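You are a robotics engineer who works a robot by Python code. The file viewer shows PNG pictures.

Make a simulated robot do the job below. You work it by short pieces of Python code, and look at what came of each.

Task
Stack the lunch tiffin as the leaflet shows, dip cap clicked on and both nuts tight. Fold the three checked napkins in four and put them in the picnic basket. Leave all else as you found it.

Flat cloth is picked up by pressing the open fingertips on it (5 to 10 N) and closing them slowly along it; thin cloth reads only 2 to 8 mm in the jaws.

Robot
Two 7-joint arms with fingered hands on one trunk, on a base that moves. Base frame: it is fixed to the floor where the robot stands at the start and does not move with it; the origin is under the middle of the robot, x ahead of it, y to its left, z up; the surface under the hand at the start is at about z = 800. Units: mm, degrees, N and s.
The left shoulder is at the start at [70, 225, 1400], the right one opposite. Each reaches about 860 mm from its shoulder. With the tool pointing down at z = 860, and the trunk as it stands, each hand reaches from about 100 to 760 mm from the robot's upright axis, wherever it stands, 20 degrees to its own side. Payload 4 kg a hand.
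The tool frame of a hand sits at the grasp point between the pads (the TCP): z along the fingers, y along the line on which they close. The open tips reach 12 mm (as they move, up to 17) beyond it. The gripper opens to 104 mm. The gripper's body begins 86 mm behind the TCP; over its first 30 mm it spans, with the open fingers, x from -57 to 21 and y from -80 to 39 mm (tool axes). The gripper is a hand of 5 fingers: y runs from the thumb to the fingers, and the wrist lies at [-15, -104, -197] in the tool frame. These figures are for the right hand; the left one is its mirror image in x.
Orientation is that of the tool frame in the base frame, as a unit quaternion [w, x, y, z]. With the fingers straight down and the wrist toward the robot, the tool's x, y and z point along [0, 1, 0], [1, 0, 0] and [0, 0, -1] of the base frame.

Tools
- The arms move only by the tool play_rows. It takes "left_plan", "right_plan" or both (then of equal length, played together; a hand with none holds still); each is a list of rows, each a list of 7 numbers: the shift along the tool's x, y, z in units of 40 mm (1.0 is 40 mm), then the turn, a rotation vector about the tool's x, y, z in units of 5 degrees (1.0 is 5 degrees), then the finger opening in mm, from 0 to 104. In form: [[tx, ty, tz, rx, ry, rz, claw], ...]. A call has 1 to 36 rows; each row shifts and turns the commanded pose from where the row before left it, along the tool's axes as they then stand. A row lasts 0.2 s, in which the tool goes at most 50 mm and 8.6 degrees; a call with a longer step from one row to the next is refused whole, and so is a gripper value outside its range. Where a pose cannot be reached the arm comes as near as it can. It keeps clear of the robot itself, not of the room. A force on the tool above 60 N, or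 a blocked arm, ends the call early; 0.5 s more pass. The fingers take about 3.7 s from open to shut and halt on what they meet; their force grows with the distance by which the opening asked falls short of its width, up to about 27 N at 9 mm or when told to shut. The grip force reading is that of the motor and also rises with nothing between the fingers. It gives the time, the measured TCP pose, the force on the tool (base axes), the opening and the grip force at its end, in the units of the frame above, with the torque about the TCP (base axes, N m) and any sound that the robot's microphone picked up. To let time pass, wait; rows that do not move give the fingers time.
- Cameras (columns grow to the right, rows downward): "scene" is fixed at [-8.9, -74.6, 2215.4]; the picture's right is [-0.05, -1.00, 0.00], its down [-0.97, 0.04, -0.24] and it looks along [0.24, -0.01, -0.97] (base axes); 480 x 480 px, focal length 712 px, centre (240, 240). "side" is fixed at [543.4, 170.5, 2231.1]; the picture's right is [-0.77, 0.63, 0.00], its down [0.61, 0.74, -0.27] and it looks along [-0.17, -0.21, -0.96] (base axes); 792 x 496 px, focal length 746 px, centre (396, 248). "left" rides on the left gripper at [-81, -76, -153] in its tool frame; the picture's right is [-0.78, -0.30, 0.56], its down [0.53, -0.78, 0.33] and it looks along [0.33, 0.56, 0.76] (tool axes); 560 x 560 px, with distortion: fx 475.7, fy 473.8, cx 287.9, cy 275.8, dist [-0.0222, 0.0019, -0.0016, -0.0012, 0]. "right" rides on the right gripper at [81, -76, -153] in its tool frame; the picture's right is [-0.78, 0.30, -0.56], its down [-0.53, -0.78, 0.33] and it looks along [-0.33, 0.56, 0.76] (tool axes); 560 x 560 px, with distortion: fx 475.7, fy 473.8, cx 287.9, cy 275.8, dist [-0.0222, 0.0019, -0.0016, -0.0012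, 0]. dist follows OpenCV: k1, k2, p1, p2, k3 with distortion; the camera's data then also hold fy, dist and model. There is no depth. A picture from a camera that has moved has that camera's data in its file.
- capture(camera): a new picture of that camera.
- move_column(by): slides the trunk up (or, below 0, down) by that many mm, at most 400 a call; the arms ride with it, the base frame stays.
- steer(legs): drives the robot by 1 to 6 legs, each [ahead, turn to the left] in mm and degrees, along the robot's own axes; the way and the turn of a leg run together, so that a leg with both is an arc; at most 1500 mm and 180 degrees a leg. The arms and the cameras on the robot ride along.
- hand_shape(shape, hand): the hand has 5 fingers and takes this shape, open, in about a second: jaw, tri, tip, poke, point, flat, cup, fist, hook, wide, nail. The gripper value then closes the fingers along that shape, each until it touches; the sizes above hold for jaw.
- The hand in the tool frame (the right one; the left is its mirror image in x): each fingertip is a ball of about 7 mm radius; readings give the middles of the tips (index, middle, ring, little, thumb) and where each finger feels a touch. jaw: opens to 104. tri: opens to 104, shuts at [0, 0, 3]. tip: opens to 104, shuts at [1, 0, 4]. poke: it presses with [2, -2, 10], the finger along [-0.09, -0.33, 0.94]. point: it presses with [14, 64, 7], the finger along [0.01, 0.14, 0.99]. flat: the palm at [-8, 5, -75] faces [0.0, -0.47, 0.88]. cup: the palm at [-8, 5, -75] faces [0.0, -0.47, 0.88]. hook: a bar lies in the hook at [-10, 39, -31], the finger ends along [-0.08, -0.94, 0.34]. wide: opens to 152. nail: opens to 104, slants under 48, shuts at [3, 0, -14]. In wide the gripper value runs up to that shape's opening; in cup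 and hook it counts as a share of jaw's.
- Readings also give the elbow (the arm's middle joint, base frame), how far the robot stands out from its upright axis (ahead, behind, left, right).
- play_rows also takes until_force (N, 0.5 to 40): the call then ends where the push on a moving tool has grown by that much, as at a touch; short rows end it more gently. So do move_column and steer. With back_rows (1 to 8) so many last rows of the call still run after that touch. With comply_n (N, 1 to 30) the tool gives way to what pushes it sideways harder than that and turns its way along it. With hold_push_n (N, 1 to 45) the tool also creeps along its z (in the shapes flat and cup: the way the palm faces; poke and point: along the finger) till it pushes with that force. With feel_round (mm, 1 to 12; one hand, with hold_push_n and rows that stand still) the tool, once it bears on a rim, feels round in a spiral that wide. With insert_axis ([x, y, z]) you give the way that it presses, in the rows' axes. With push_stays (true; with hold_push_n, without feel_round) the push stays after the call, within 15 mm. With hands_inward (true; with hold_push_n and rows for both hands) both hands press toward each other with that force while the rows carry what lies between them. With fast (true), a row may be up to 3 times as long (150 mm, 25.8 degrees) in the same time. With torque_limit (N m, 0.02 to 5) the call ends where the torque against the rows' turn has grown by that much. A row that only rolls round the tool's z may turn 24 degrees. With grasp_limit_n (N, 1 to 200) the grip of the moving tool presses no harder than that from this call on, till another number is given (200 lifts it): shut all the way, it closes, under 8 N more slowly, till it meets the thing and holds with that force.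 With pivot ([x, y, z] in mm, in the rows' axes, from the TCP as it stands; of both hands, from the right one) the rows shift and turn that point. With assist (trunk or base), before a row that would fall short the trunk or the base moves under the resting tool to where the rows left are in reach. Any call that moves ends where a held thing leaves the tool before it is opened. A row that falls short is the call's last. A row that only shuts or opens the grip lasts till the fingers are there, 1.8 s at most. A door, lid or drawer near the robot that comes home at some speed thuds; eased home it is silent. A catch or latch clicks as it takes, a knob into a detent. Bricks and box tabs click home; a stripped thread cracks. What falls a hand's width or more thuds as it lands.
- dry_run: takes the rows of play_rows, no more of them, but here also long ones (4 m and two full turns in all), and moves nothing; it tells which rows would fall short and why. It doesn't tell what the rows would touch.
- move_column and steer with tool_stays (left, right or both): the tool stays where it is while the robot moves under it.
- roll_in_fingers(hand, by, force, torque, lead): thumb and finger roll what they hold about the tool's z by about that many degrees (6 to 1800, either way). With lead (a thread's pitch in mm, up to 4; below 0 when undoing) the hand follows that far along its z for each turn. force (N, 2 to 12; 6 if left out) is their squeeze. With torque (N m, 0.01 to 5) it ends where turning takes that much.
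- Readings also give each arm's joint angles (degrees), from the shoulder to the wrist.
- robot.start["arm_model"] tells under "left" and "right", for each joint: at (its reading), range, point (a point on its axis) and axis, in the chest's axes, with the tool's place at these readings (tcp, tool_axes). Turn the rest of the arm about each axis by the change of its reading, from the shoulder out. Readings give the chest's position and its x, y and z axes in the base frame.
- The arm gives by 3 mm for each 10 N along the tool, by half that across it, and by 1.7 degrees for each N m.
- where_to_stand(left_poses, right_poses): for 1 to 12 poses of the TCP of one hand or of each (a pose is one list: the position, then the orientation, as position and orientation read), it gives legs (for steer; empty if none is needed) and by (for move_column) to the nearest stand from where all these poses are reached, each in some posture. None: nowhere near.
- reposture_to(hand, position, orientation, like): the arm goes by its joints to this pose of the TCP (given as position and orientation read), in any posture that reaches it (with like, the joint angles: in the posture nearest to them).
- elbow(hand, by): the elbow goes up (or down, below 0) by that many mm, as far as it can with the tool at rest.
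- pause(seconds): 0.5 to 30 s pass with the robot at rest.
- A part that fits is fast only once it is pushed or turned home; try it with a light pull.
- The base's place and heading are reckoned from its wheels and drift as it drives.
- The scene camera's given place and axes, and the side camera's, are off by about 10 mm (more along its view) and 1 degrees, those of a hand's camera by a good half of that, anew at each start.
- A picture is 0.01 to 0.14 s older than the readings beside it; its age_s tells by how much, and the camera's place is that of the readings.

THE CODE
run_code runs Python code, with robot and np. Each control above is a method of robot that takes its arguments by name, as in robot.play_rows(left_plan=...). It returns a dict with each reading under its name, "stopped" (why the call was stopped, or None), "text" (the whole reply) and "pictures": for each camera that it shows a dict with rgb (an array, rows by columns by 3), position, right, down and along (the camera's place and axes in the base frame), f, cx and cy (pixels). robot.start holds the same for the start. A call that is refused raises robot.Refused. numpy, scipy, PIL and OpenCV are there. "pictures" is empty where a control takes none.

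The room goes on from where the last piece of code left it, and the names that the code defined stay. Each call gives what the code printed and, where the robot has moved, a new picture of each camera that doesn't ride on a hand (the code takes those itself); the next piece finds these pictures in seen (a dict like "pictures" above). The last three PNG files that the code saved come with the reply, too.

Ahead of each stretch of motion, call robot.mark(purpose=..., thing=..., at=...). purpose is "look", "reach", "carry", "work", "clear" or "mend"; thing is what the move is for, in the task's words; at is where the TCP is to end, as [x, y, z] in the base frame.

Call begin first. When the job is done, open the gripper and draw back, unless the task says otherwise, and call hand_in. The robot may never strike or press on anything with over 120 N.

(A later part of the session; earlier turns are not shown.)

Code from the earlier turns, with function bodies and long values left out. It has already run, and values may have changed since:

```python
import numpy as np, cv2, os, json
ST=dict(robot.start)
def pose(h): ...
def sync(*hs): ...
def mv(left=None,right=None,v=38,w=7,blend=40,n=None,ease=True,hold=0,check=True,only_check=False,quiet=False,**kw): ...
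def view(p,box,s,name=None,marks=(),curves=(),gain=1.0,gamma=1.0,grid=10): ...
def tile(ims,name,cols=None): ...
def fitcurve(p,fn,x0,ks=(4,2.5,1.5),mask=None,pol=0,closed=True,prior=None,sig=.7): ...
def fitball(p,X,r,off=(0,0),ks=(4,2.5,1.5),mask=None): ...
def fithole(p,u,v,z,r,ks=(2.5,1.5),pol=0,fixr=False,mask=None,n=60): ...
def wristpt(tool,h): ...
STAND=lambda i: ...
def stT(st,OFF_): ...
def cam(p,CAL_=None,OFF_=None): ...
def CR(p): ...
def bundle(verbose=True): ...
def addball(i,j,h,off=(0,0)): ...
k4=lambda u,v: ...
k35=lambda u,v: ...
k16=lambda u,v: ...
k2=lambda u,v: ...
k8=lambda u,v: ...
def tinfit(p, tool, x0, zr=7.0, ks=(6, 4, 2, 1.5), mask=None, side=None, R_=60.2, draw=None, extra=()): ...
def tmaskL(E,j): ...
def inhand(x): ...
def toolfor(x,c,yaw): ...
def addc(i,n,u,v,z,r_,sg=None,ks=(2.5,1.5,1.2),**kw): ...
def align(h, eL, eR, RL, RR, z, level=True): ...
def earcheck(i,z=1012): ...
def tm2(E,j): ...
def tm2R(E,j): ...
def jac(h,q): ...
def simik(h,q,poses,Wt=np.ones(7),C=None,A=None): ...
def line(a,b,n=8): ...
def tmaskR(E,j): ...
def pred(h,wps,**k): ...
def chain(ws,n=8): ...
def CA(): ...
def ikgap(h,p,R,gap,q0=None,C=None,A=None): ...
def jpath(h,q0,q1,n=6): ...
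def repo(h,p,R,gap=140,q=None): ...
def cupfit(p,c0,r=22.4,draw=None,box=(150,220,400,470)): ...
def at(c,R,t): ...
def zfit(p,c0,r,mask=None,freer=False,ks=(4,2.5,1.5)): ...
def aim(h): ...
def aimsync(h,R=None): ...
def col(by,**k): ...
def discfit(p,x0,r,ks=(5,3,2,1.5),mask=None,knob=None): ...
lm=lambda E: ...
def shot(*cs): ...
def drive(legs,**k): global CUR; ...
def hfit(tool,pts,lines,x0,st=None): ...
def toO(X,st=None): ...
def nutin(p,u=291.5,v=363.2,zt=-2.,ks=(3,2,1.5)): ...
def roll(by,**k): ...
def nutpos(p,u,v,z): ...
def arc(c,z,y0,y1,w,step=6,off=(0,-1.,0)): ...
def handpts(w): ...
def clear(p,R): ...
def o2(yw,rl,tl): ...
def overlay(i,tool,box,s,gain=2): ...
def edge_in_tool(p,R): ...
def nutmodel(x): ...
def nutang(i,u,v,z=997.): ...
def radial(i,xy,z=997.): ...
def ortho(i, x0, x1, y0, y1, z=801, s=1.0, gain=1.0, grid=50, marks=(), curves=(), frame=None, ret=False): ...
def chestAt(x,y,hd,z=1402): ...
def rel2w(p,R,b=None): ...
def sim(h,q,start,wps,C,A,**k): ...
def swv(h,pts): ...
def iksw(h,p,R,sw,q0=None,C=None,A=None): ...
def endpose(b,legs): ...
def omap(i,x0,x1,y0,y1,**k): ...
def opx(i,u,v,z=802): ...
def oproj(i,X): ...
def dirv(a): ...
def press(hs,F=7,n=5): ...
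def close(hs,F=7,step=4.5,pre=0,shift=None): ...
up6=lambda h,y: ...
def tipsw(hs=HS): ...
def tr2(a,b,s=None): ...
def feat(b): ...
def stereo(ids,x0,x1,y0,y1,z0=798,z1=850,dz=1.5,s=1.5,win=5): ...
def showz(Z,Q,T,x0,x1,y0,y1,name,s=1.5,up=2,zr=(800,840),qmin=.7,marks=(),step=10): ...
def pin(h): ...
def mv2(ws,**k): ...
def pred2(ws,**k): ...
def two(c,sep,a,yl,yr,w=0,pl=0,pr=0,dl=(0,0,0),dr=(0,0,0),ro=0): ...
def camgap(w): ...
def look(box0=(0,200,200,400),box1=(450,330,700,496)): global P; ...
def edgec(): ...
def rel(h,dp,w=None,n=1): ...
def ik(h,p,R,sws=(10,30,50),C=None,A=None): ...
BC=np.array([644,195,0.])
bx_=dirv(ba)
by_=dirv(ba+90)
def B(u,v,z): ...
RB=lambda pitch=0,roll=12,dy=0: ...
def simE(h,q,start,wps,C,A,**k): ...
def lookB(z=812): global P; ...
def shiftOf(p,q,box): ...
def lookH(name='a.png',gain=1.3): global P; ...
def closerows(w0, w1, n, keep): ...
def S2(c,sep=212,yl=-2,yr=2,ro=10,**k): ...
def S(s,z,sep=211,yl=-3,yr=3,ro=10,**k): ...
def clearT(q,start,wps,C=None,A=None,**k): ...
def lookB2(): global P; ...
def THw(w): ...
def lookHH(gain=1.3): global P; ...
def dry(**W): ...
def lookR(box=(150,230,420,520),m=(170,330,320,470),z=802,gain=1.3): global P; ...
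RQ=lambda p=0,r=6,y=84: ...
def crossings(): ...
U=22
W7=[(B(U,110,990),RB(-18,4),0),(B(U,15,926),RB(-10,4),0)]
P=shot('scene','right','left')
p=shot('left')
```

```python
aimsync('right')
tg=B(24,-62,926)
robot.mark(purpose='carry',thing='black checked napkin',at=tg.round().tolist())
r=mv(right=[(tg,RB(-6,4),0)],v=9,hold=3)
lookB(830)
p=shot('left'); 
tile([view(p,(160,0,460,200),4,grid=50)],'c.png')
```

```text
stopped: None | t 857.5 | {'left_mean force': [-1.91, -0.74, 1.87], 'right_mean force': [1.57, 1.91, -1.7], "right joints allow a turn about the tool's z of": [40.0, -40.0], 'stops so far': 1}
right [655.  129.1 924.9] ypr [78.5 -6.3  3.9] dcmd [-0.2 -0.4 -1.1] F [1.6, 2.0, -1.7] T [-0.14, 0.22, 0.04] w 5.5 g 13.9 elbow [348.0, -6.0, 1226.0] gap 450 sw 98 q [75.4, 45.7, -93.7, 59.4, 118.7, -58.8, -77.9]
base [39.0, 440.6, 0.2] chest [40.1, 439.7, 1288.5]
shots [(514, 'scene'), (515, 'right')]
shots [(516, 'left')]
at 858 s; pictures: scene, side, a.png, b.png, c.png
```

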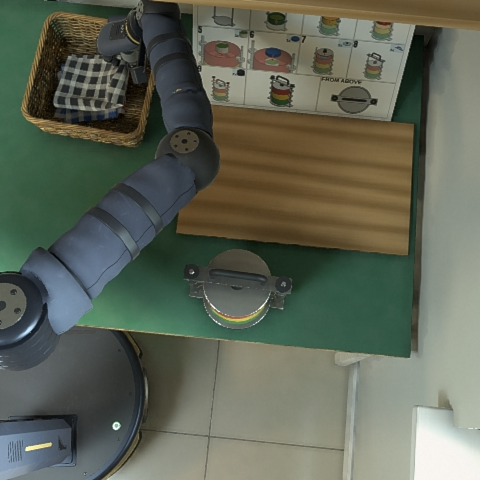

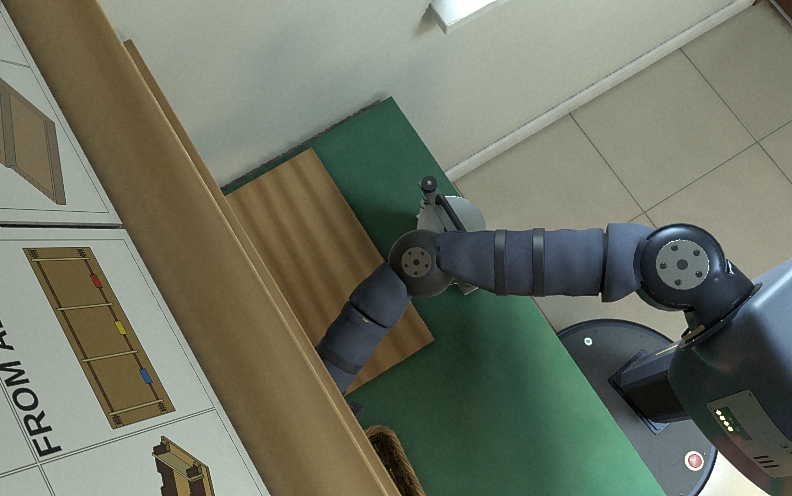

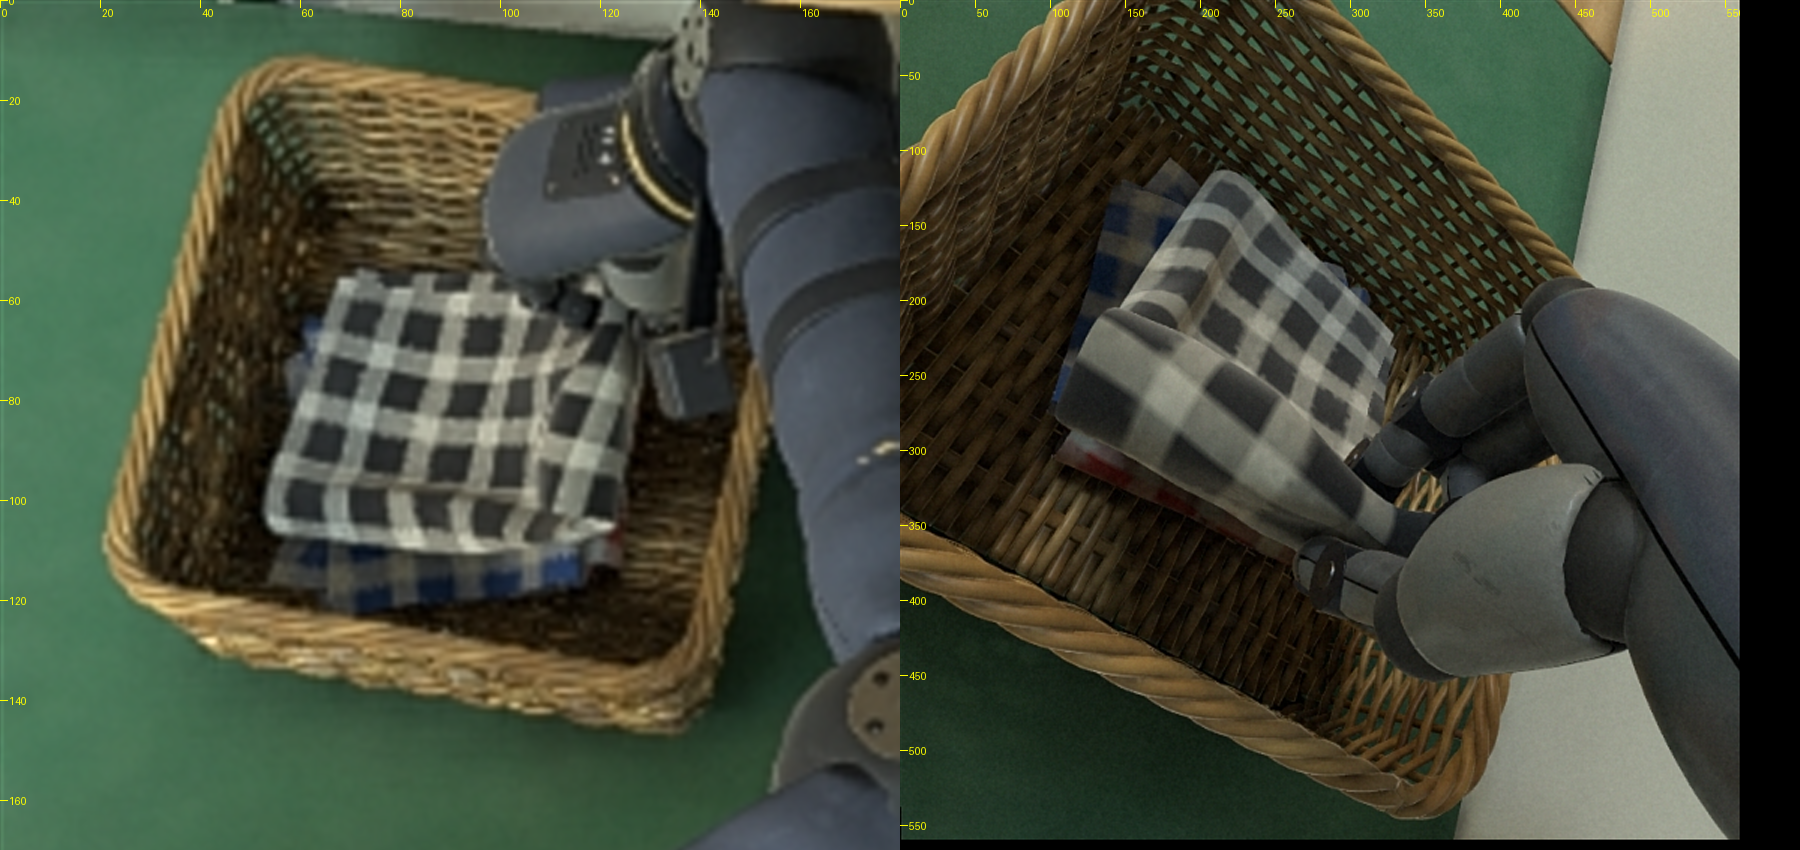

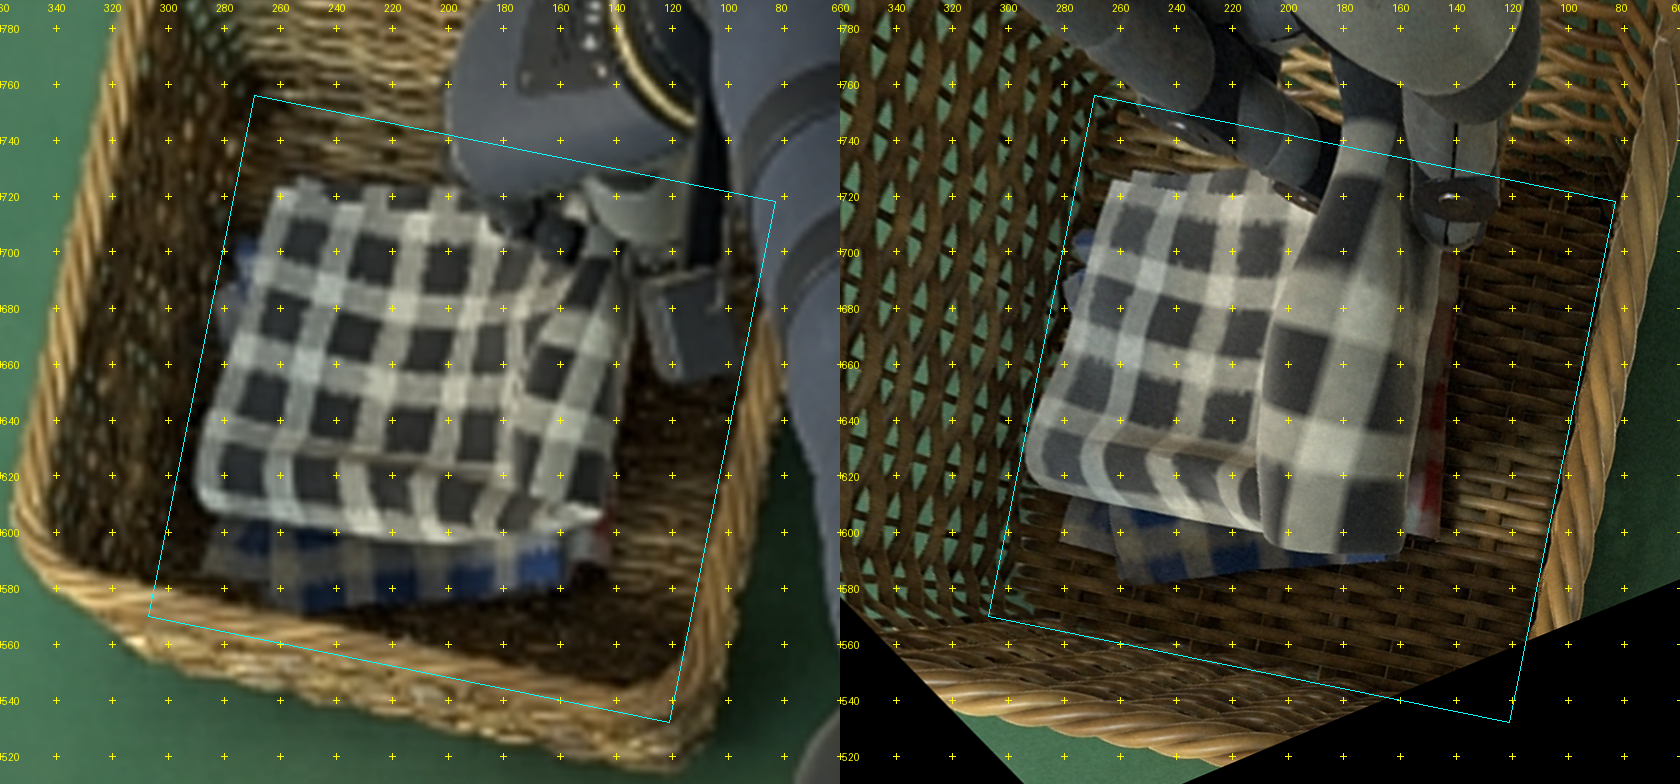

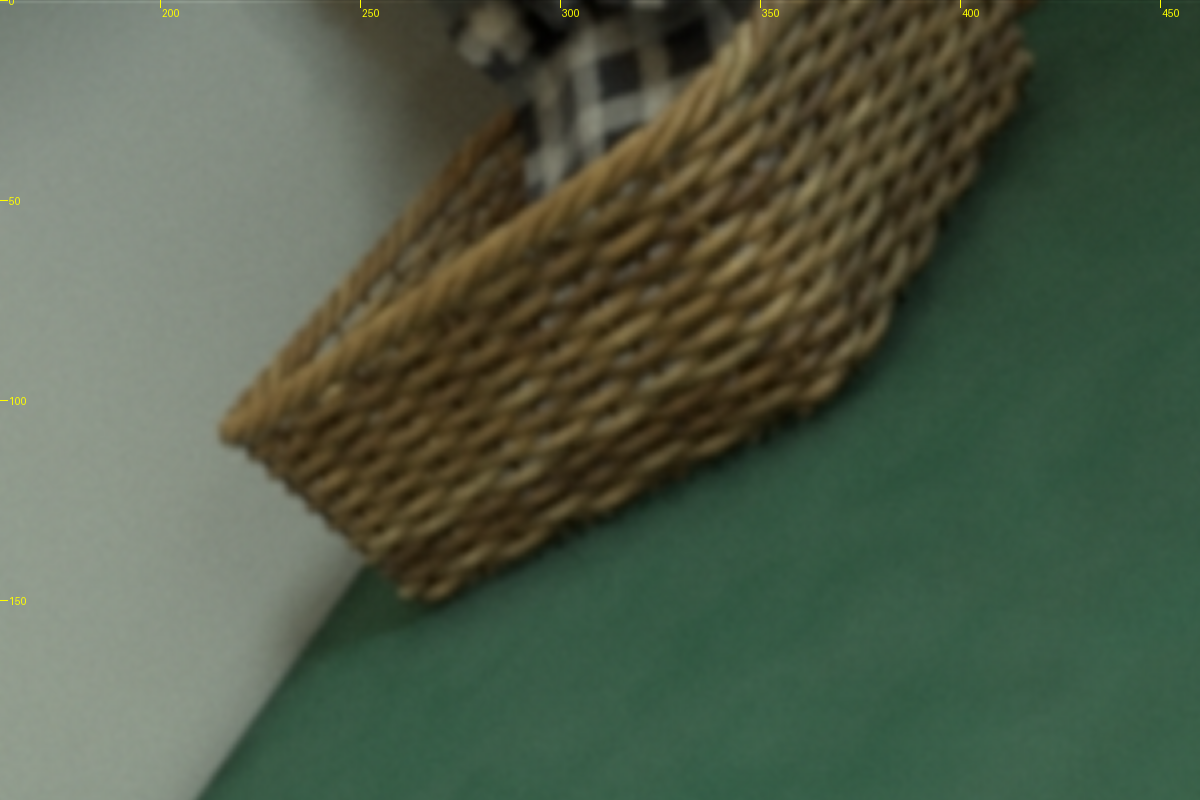

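```python
tile([view(P[1],(80,90,400,400),3,grid=20,gain=1.6),view(P[0],(50,45,135,115),11,grid=10,gain=1.3)],'d.png')
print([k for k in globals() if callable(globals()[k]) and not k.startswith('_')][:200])
```

```text
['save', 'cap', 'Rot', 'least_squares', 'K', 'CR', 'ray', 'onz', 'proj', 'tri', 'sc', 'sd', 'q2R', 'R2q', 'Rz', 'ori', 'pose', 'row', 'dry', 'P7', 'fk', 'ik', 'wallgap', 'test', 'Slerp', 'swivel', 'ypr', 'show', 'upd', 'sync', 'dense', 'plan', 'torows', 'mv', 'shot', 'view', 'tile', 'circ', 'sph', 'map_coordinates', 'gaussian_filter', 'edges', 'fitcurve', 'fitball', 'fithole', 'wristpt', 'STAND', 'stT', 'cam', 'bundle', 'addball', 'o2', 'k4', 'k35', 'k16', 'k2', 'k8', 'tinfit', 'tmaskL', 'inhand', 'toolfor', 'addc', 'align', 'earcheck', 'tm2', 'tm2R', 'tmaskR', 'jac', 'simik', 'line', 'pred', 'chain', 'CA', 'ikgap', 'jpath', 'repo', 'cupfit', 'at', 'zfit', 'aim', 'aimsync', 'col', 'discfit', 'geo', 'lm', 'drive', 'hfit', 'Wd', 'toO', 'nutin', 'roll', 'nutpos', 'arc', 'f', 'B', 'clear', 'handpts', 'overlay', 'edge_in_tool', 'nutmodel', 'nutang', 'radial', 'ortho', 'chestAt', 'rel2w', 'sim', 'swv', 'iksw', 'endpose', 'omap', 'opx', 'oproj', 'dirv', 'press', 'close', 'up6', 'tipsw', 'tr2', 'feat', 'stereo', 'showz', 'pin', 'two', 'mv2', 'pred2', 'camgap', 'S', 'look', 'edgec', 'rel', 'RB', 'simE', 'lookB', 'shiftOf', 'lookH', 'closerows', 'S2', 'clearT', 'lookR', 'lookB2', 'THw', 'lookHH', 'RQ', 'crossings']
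at 858 s; pictures: d.png
```

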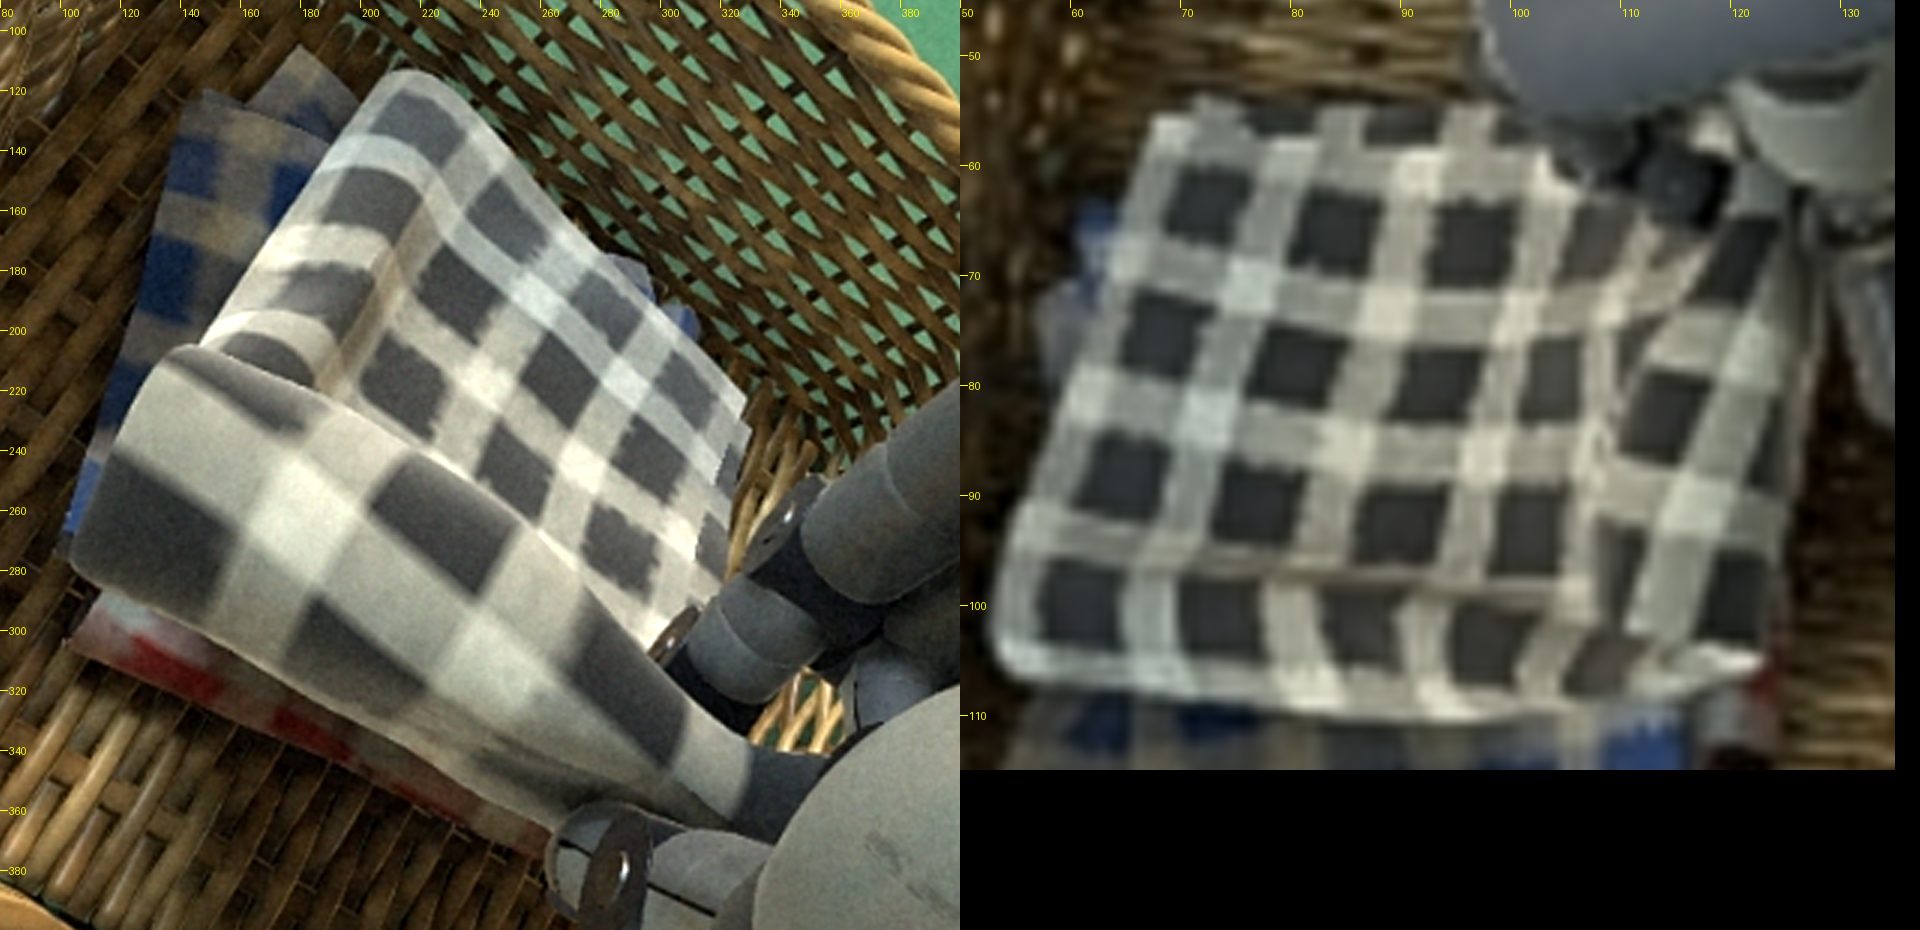

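```python
def uv(X): X=np.array(X);d=X-BC;return [round(float(d@bx_),1),round(float(d@by_),1),round(float(X[2]),1)]
s=[514,515]
for nm,a,b in [('tail far corner',(67.5,56),(328,221)),('lower far corner',(71.5,54),(331,232)),('cross1',(76,71),(288,217)),('cross2',(72.5,83),(258,187)),('cross c',(88.5,73),(273,243)),('cross d',(85.5,85),(241,217)),('tail spine',(54,103),(213,114)),
  ('arch cross',(116.5,91),(177,260)),('arch cross2',(122,76),(246,312)),('arch end',(123,105),(104,277)),('arch left',(108,102),(160,208))]:
    X,res=tr2(a,b,s);print(nm,uv(X),res)
```

```text
tail far corner [62.1, 79.6, 833.9] [1.1, 1.1]
lower far corner [66.3, 71.2, 837.1] [1.0, 1.0]
cross1 [28.0, 51.9, 843.1] [1.7, 1.7]
cross2 [-0.3, 53.0, 845.0] [1.9, 1.9]
cross c [22.7, 22.2, 853.4] [1.3, 1.3]
cross d [-1.9, 24.5, 849.3] [2.1, 2.1]
tail spine [-45.2, 85.6, 830.9] [1.4, 1.4]
arch cross [-39.9, -60.7, 932.2] [3.1, 3.1]
arch cross2 [-24.2, -75.8, 968.3] [2.0, 2.0]
arch end [-51.1, -67.9, 892.6] [3.8, 3.8]
arch left [-53.9, -41.2, 912.2] [6.8, 6.8]
at 858 s; pictures: none, as the robot has not moved
```

```python
for i in range(490,517):
    c=cam(i);print(i,c['rgb'].shape,np.round(c['position']),np.round(c['along'],2))
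```

```text
490 (560, 560, 3) [ 401.  458. 1038.] [ 0.5 -0.2 -0.8]
491 (560, 560, 3) [ 410.  570. 1042.] [ 0.5  0.2 -0.9]
492 (560, 560, 3) [411. 483. 991.] [ 0.5 -0.2 -0.8]
493 (560, 560, 3) [ 409.  570. 1042.] [ 0.5  0.2 -0.9]
494 (560, 560, 3) [362. 458. 987.] [ 0.5 -0.2 -0.8]
495 (560, 560, 3) [ 376.  784. 1038.] [ 0.6 -0.3 -0.8]
496 (560, 560, 3) [ 380.  500. 1029.] [ 0.4  0.5 -0.8]
497 (560, 560, 3) [ 376.  784. 1038.] [ 0.6 -0.3 -0.8]
498 (560, 560, 3) [384. 518. 969.] [ 0.4  0.5 -0.8]
499 (560, 560, 3) [ 376.  783. 1038.] [ 0.6 -0.3 -0.8]
500 (560, 560, 3) [382. 499. 969.] [ 0.4  0.5 -0.8]
501 (560, 560, 3) [ 376.  783. 1038.] [ 0.6 -0.3 -0.8]
502 (560, 560, 3) [ 382.  494. 1039.] [ 0.4  0.5 -0.8]
503 (480, 480, 3) [  -6.  -74. 2203.] [ 0.2 -0.  -1. ]
504 (560, 560, 3) [367. 864. 978.] [ 0.6 -0.7 -0.5]
505 (480, 480, 3) [  -6.  -74. 2203.] [ 0.2 -0.  -1. ]
506 (560, 560, 3) [ 618.  392. 1193.] [ 0.5  0.2 -0.9]
507 (560, 560, 3) [368. 865. 977.] [ 0.6 -0.7 -0.4]
508 (480, 480, 3) [  -6.  -74. 2203.] [ 0.2 -0.  -1. ]
509 (560, 560, 3) [ 572.  164. 1082.] [ 0.5  0.3 -0.8]
510 (560, 560, 3) [368. 865. 977.] [ 0.6 -0.7 -0.4]
511 (480, 480, 3) [  -6.  -74. 2203.] [ 0.2 -0.  -1. ]
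512 (560, 560, 3) [ 572.  164. 1082.] [ 0.5  0.3 -0.8]
513 (560, 560, 3) [368. 865. 977.] [ 0.6 -0.7 -0.4]
514 (480, 480, 3) [  -6.  -74. 2203.] [ 0.2 -0.  -1. ]
515 (560, 560, 3) [ 557.   78. 1081.] [ 0.5  0.4 -0.8]
516 (560, 560, 3) [367. 865. 977.] [ 0.6 -0.7 -0.4]
at 858 s; pictures: none, as the robot has not moved
```

```python
tile([view(cam(i),(0,0,560,560),1.1,grid=100) for i in (499,501,504)],'a.png')
tile([view(cam(i),(0,0,560,560),1.1,grid=100) for i in (500,502,506)],'b.png')
tile([view(cam(507),(150,0,450,200),3,grid=50),view(cam(505),(0,0,150,150),5,grid=50)],'c.png')
```

```text
at 858 s; pictures: a.png, b.png, c.png
```

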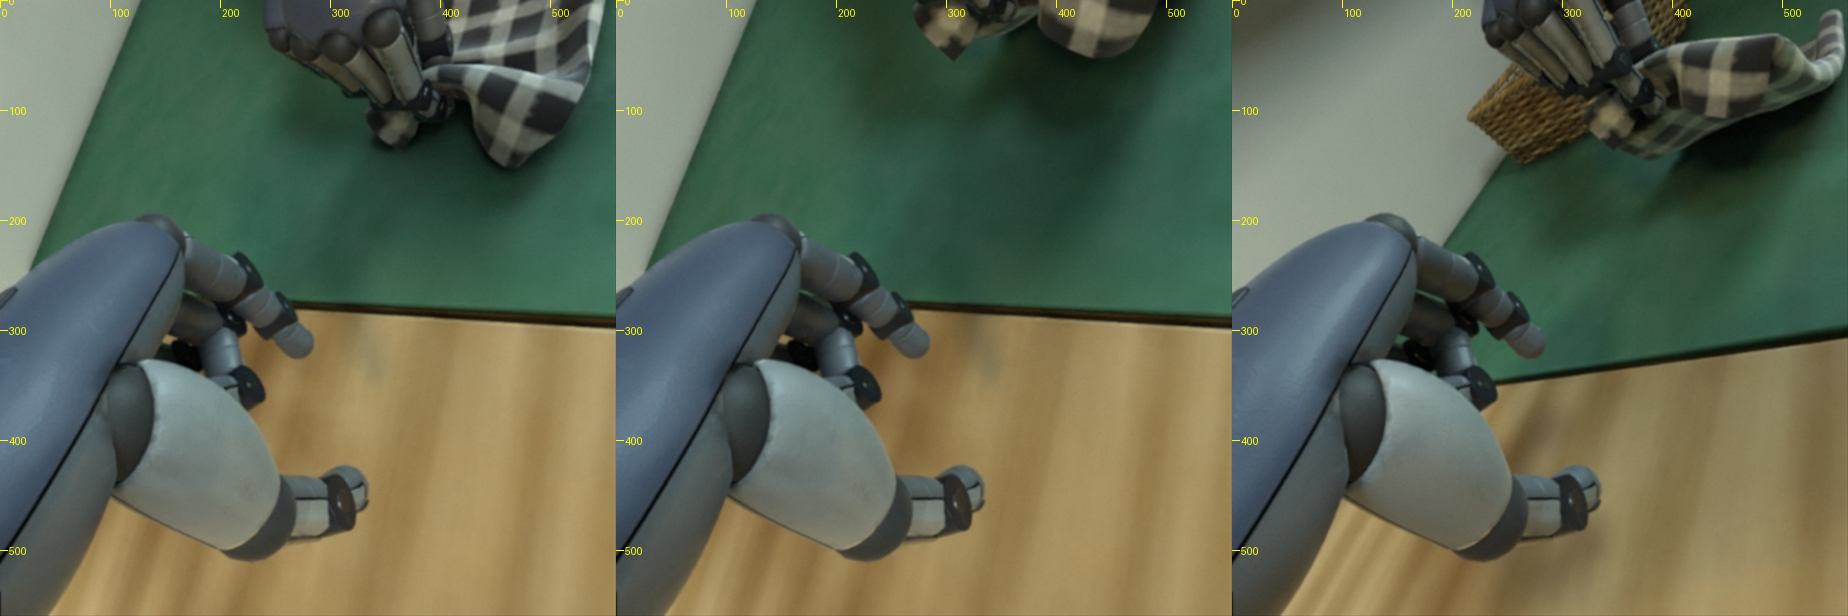

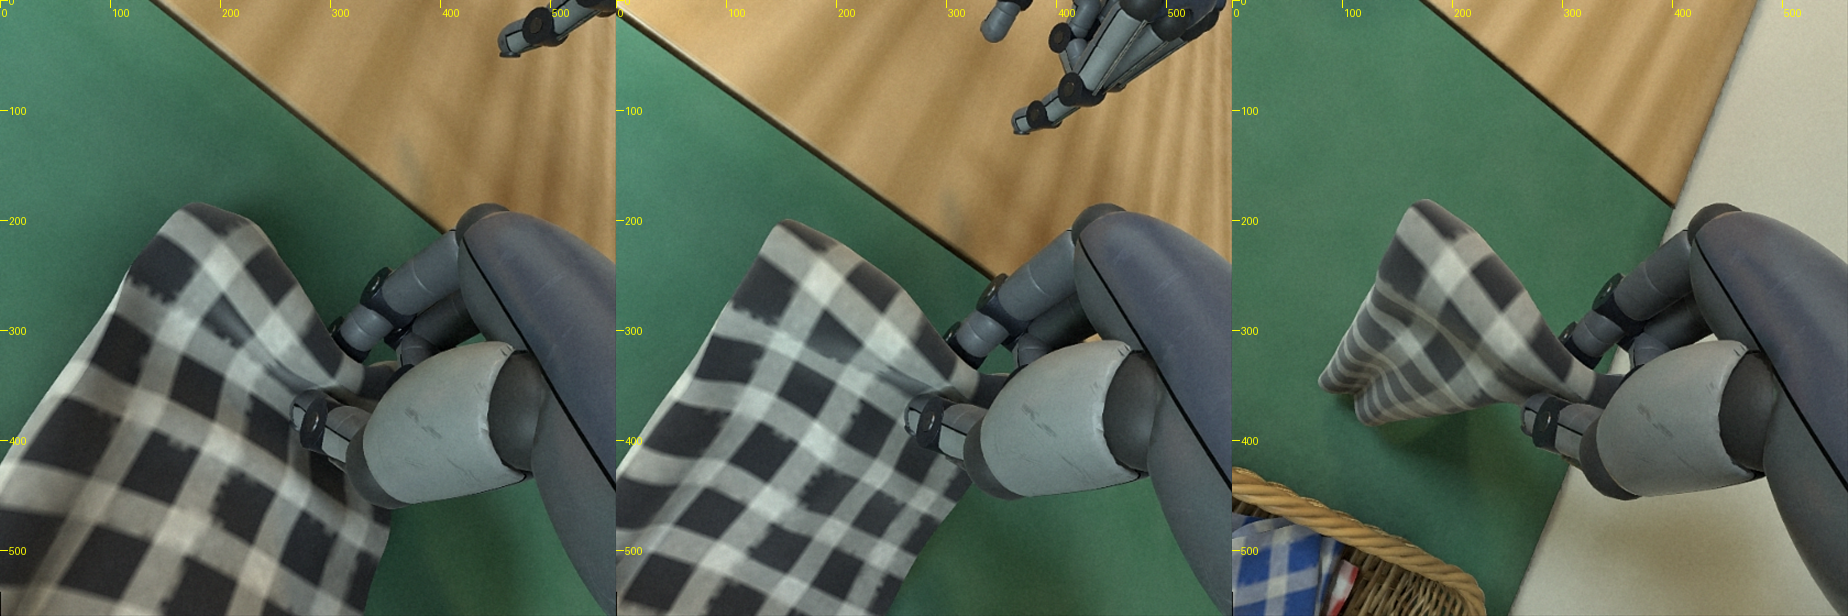

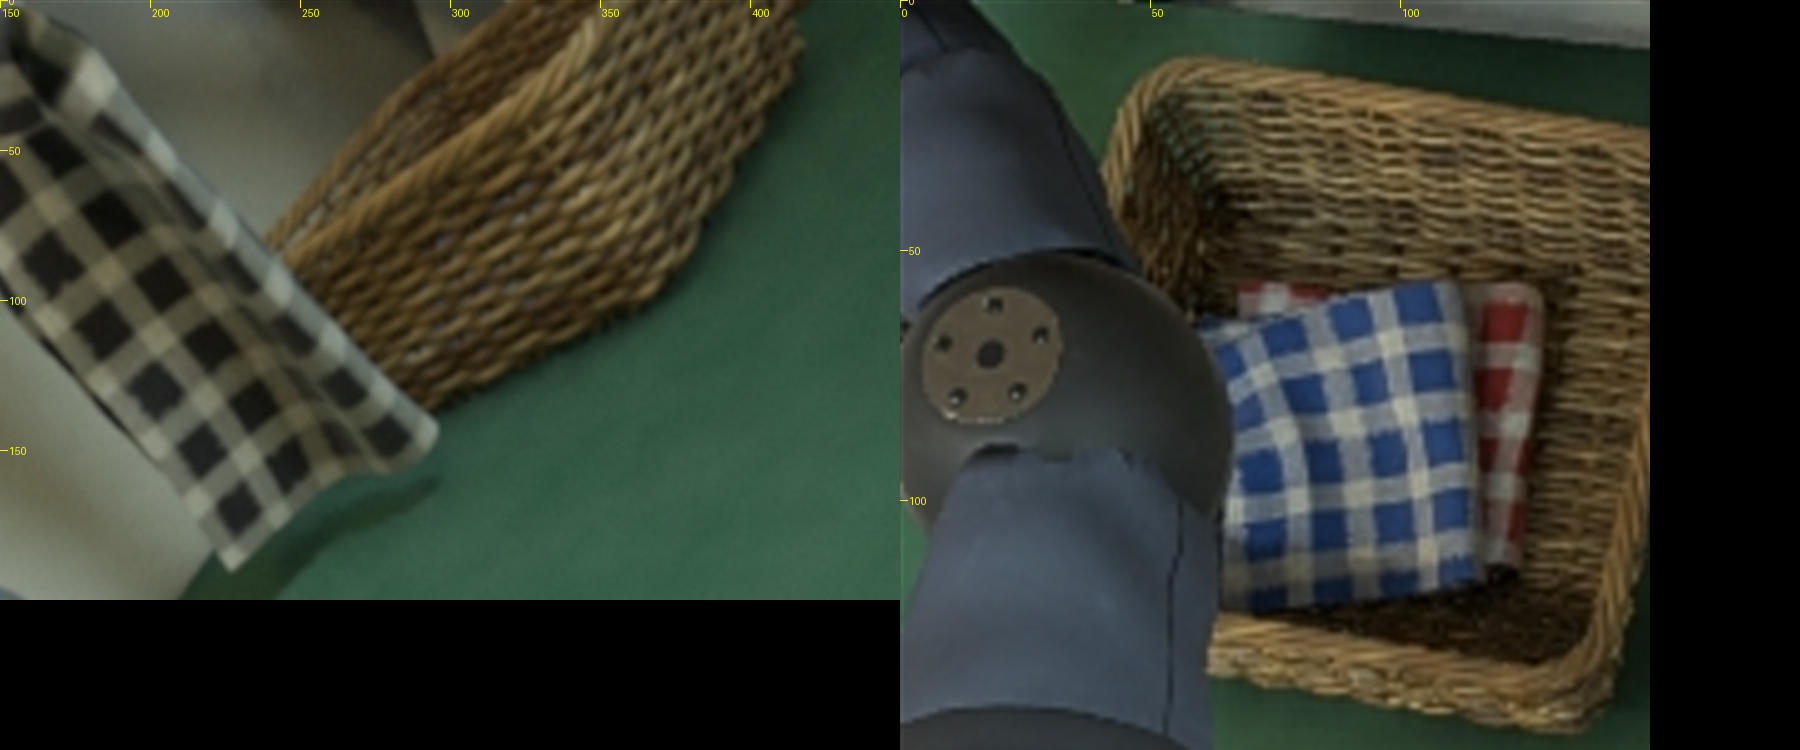

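```python
aimsync('right')
wps=[(B(25,-48,912),RB(-5,3),0),(B(25,-12,914),RB(-1,2),0),(B(26,28,922),RB(4,1),0),(B(26,48,918),RB(8,0),0)]
mv(right=wps,v=9,blend=15,only_check=True)
robot.mark(purpose='work',thing='black checked napkin',at=wps[-1][0].round().tolist())
r=mv(right=wps,v=9,blend=15,hold=2)
lookB(835)
tile([view(P[1],(20,160,400,540),2.4,grid=20,gain=1.6),view(P[0],(35,35,135,125),9,grid=10,gain=1.3)],'d.png')
```

```text
15 rows every row is in reach
right fingertips at the last pose, as now bent (base frame): [[679.0, 246.0, 917.0], [684.0, 225.0, 976.0], [700.0, 219.0, 983.0], [712.0, 214.0, 987.0], [677.0, 231.0, 916.0]]
stopped: None | t 861.8 | {'left_mean force': [-1.9, -0.76, 1.83], 'right_mean force': [0.89, 1.03, -1.09], "right joints allow a turn about the tool's z of": [40.0, -20.0], 'stops so far': 1}
right [678.3 236.9 918.2] ypr [78.5  8.1  0.1] dcmd [-0.7  0.   0.2] F [0.9, 1.0, -1.2] T [-0.04, 0.1, -0.03] w 5.5 g 13.9 elbow [376.0, 43.0, 1191.0] gap 502 sw 90 q [69.5, 34.9, -86.0, 50.0, 129.2, -58.9, -82.9]
base [39.0, 440.6, 0.2] chest [40.0, 439.6, 1287.9]
shots [(517, 'scene'), (518, 'right')]
at 862 s; pictures: scene, side, a.png, b.png, d.png
```

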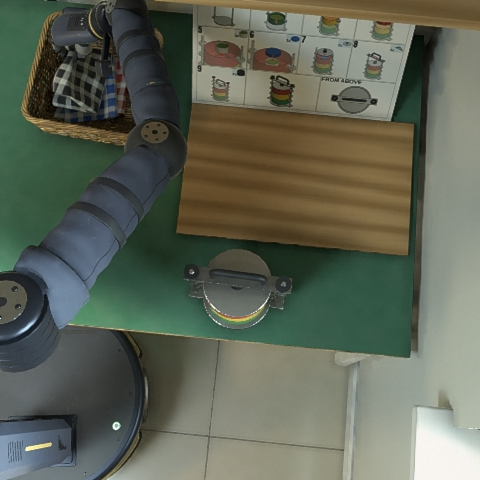

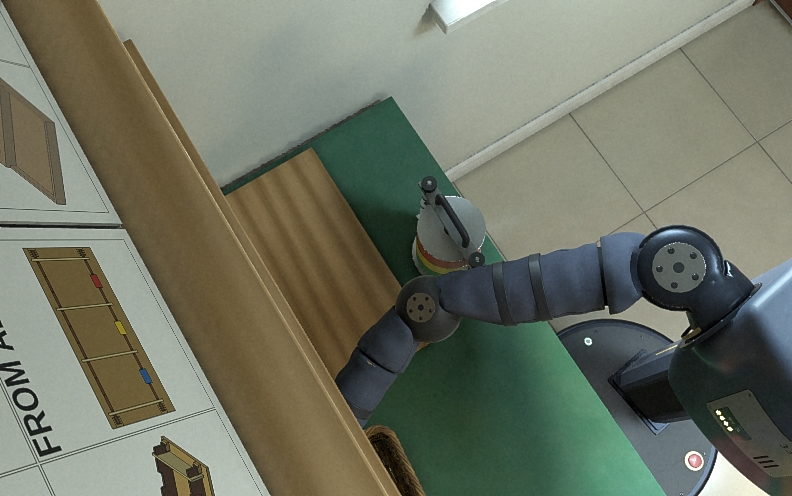

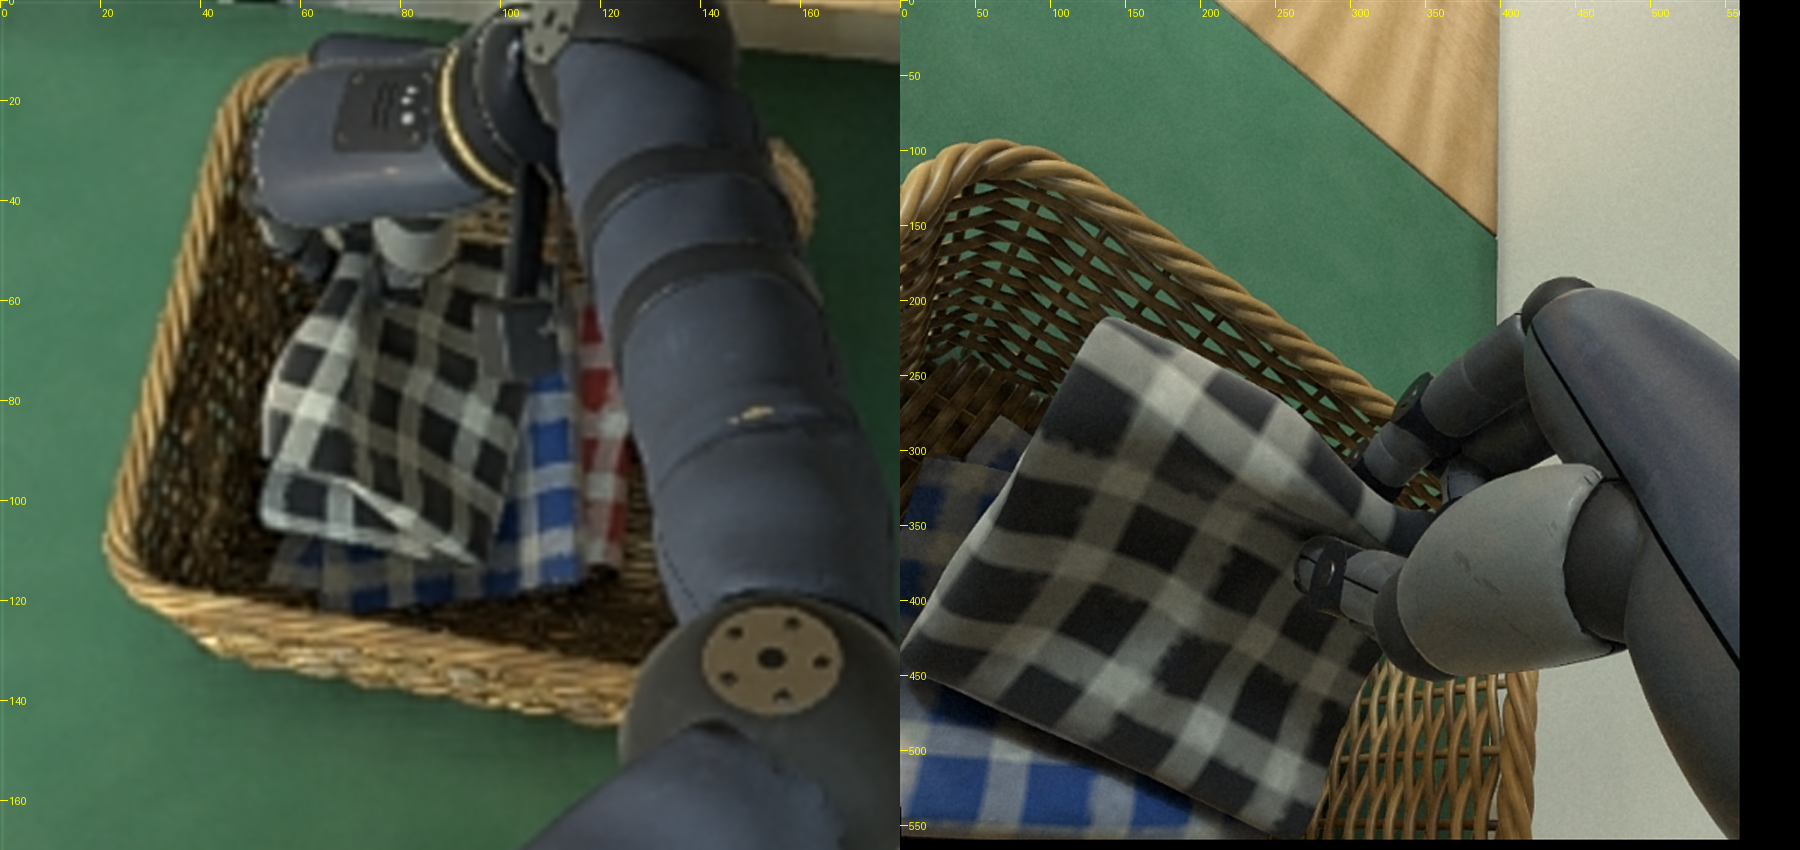

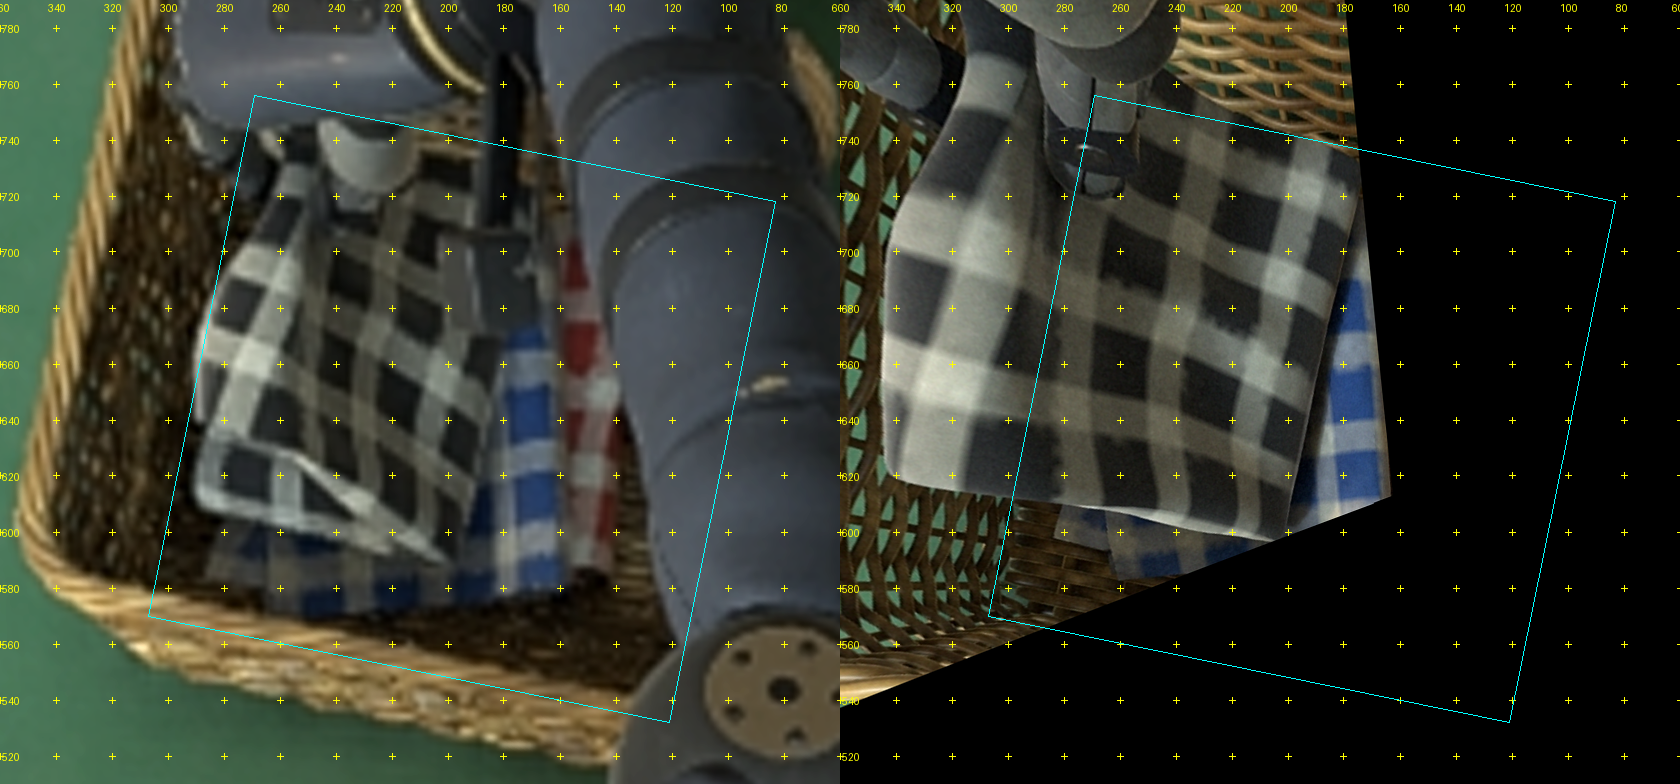

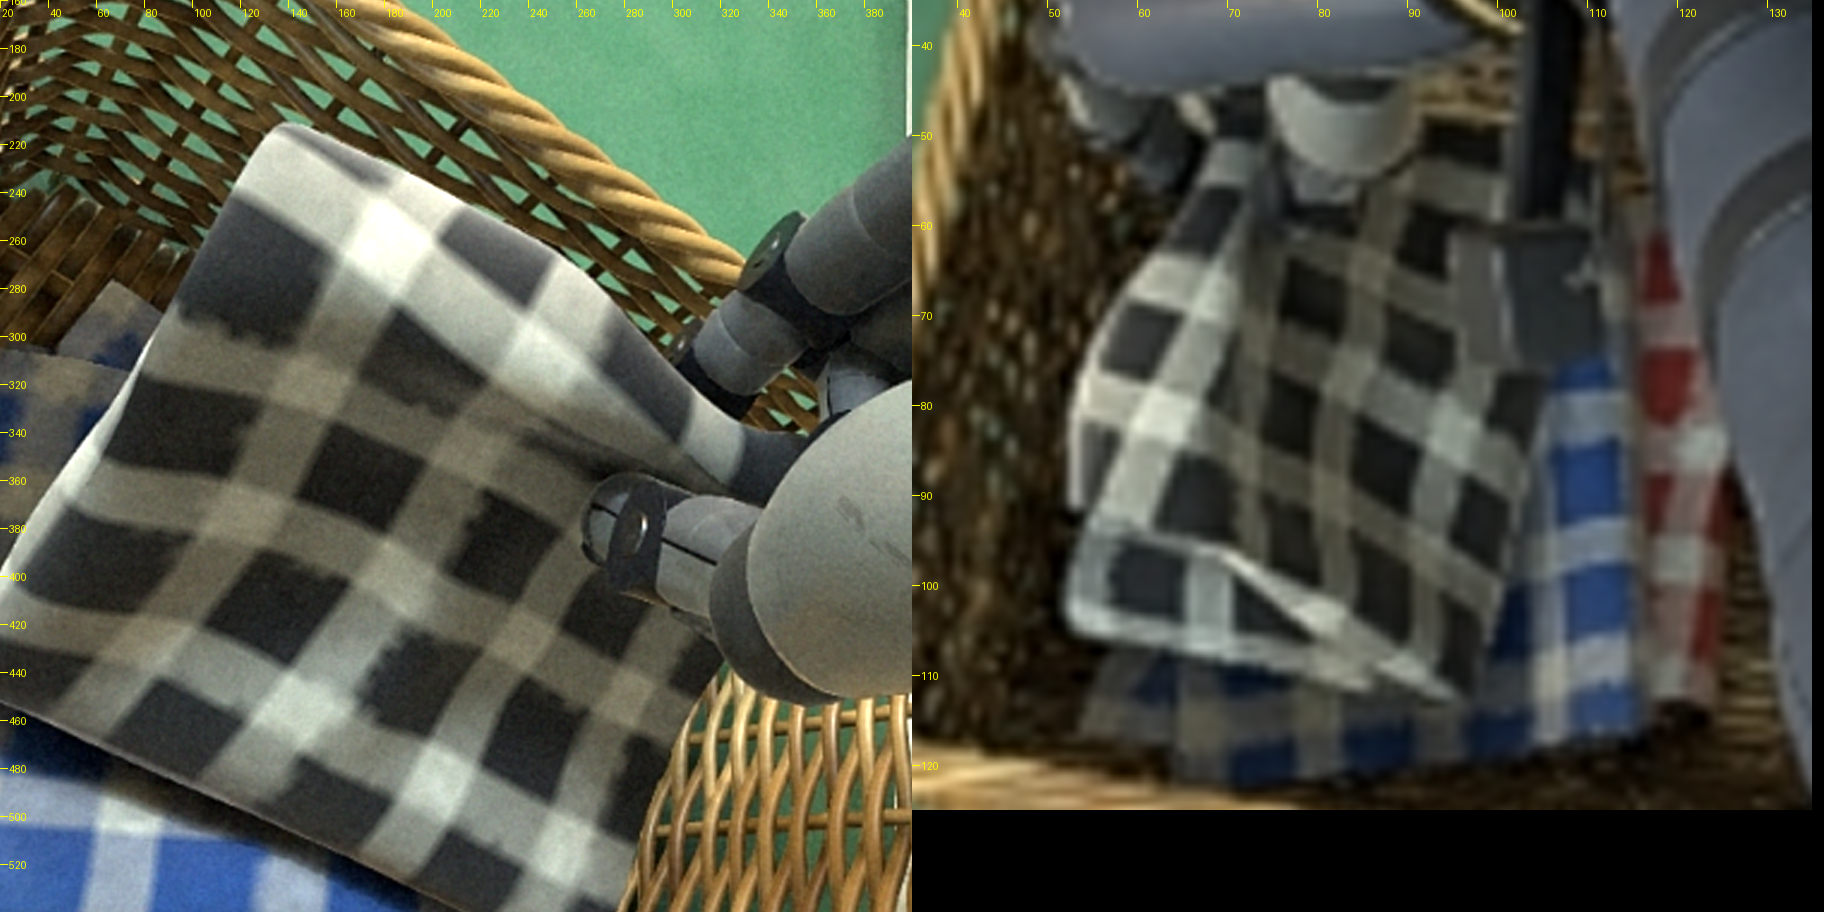

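```python
s=[517,518]
for nm,a,b in [('A',(63,82),(180,258)),('A2',(68,68),(242,310)),('B',(72,87),(155,318)),('C',(82,91),(118,378)),('D',(92,97),(85,435)),('C2',(83,77),(185,400)),('D2',(95,83),(145,455)),('C3',(86,64),(240,425)),
   ('ridge near',(58,94),(128,222)),('fold near',(96,112),(2,446))]:
    X,res=tr2(a,b,s);print(nm,uv(X),res)
print(uv(pose('right')[0]), uv(opx(517,53,104,835)))
```

```text
A [-39.4, 43.3, 936.1] [3.5, 3.5]
A2 [-13.8, 36.5, 942.6] [1.6, 1.6]
B [-33.0, 35.1, 907.0] [5.4, 5.4]
C [-25.9, 24.2, 872.5] [3.8, 3.8]
D [-15.4, 15.9, 820.2] [2.6, 2.6]
C2 [-5.7, 19.7, 897.3] [3.3, 3.3]
D2 [7.1, 10.7, 844.1] [3.9, 3.9]
C3 [2.9, 6.1, 934.4] [0.6, 0.6]
ridge near [-58.9, 53.4, 922.0] [4.8, 4.8]
fold near [-43.2, 1.6, 809.3] [0.7, 0.7]
[25.3, 47.9, 918.2] [-50.6, 84.9, 835.0]
at 862 s; pictures: none, as the robot has not moved
```

```python
aimsync('right')
wps=[(B(27,56,895),RB(9,0),0),(B(28,54,870),RB(10,0),0)]
mv(right=wps,v=7,blend=10,only_check=True)
robot.mark(purpose='work',thing='black checked napkin',at=wps[-1][0].round().tolist())
r=mv(right=wps,v=7,blend=10,hold=2)
lookB(845)
tile([view(P[1],(0,130,400,530),2.3,grid=20,gain=1.6),view(P[0],(35,35,135,125),9,grid=10,gain=1.3)],'d.png')
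```

```text
9 rows every row is in reach
right fingertips at the last pose, as now bent (base frame): [[683.0, 252.0, 868.0], [688.0, 229.0, 927.0], [704.0, 222.0, 934.0], [715.0, 217.0, 937.0], [681.0, 237.0, 867.0]]
stopped: None | t 867.5 | {'left_mean force': [-1.85, -0.83, 1.81], 'right_mean force': [-0.29, 0.81, 0.95], "right joints allow a turn about the tool's z of": [40.0, -10.0], 'stops so far': 1}
right [682.3 242.5 869.4] ypr [78.6 10.3  0.2] dcmd [ 0.1  0.2 -0.6] F [0.4, 0.8, 0.9] T [-0.26, 0.09, 0.06] w 5.5 g 13.8 elbow [381.0, 76.0, 1158.0] gap 535 sw 87 q [63.8, 28.5, -81.6, 37.6, 131.0, -60.7, -92.4]
base [39.0, 440.6, 0.2] chest [40.1, 439.8, 1287.9]
shots [(519, 'scene'), (520, 'right')]
at 868 s; pictures: scene, side, a.png, b.png, d.png
```

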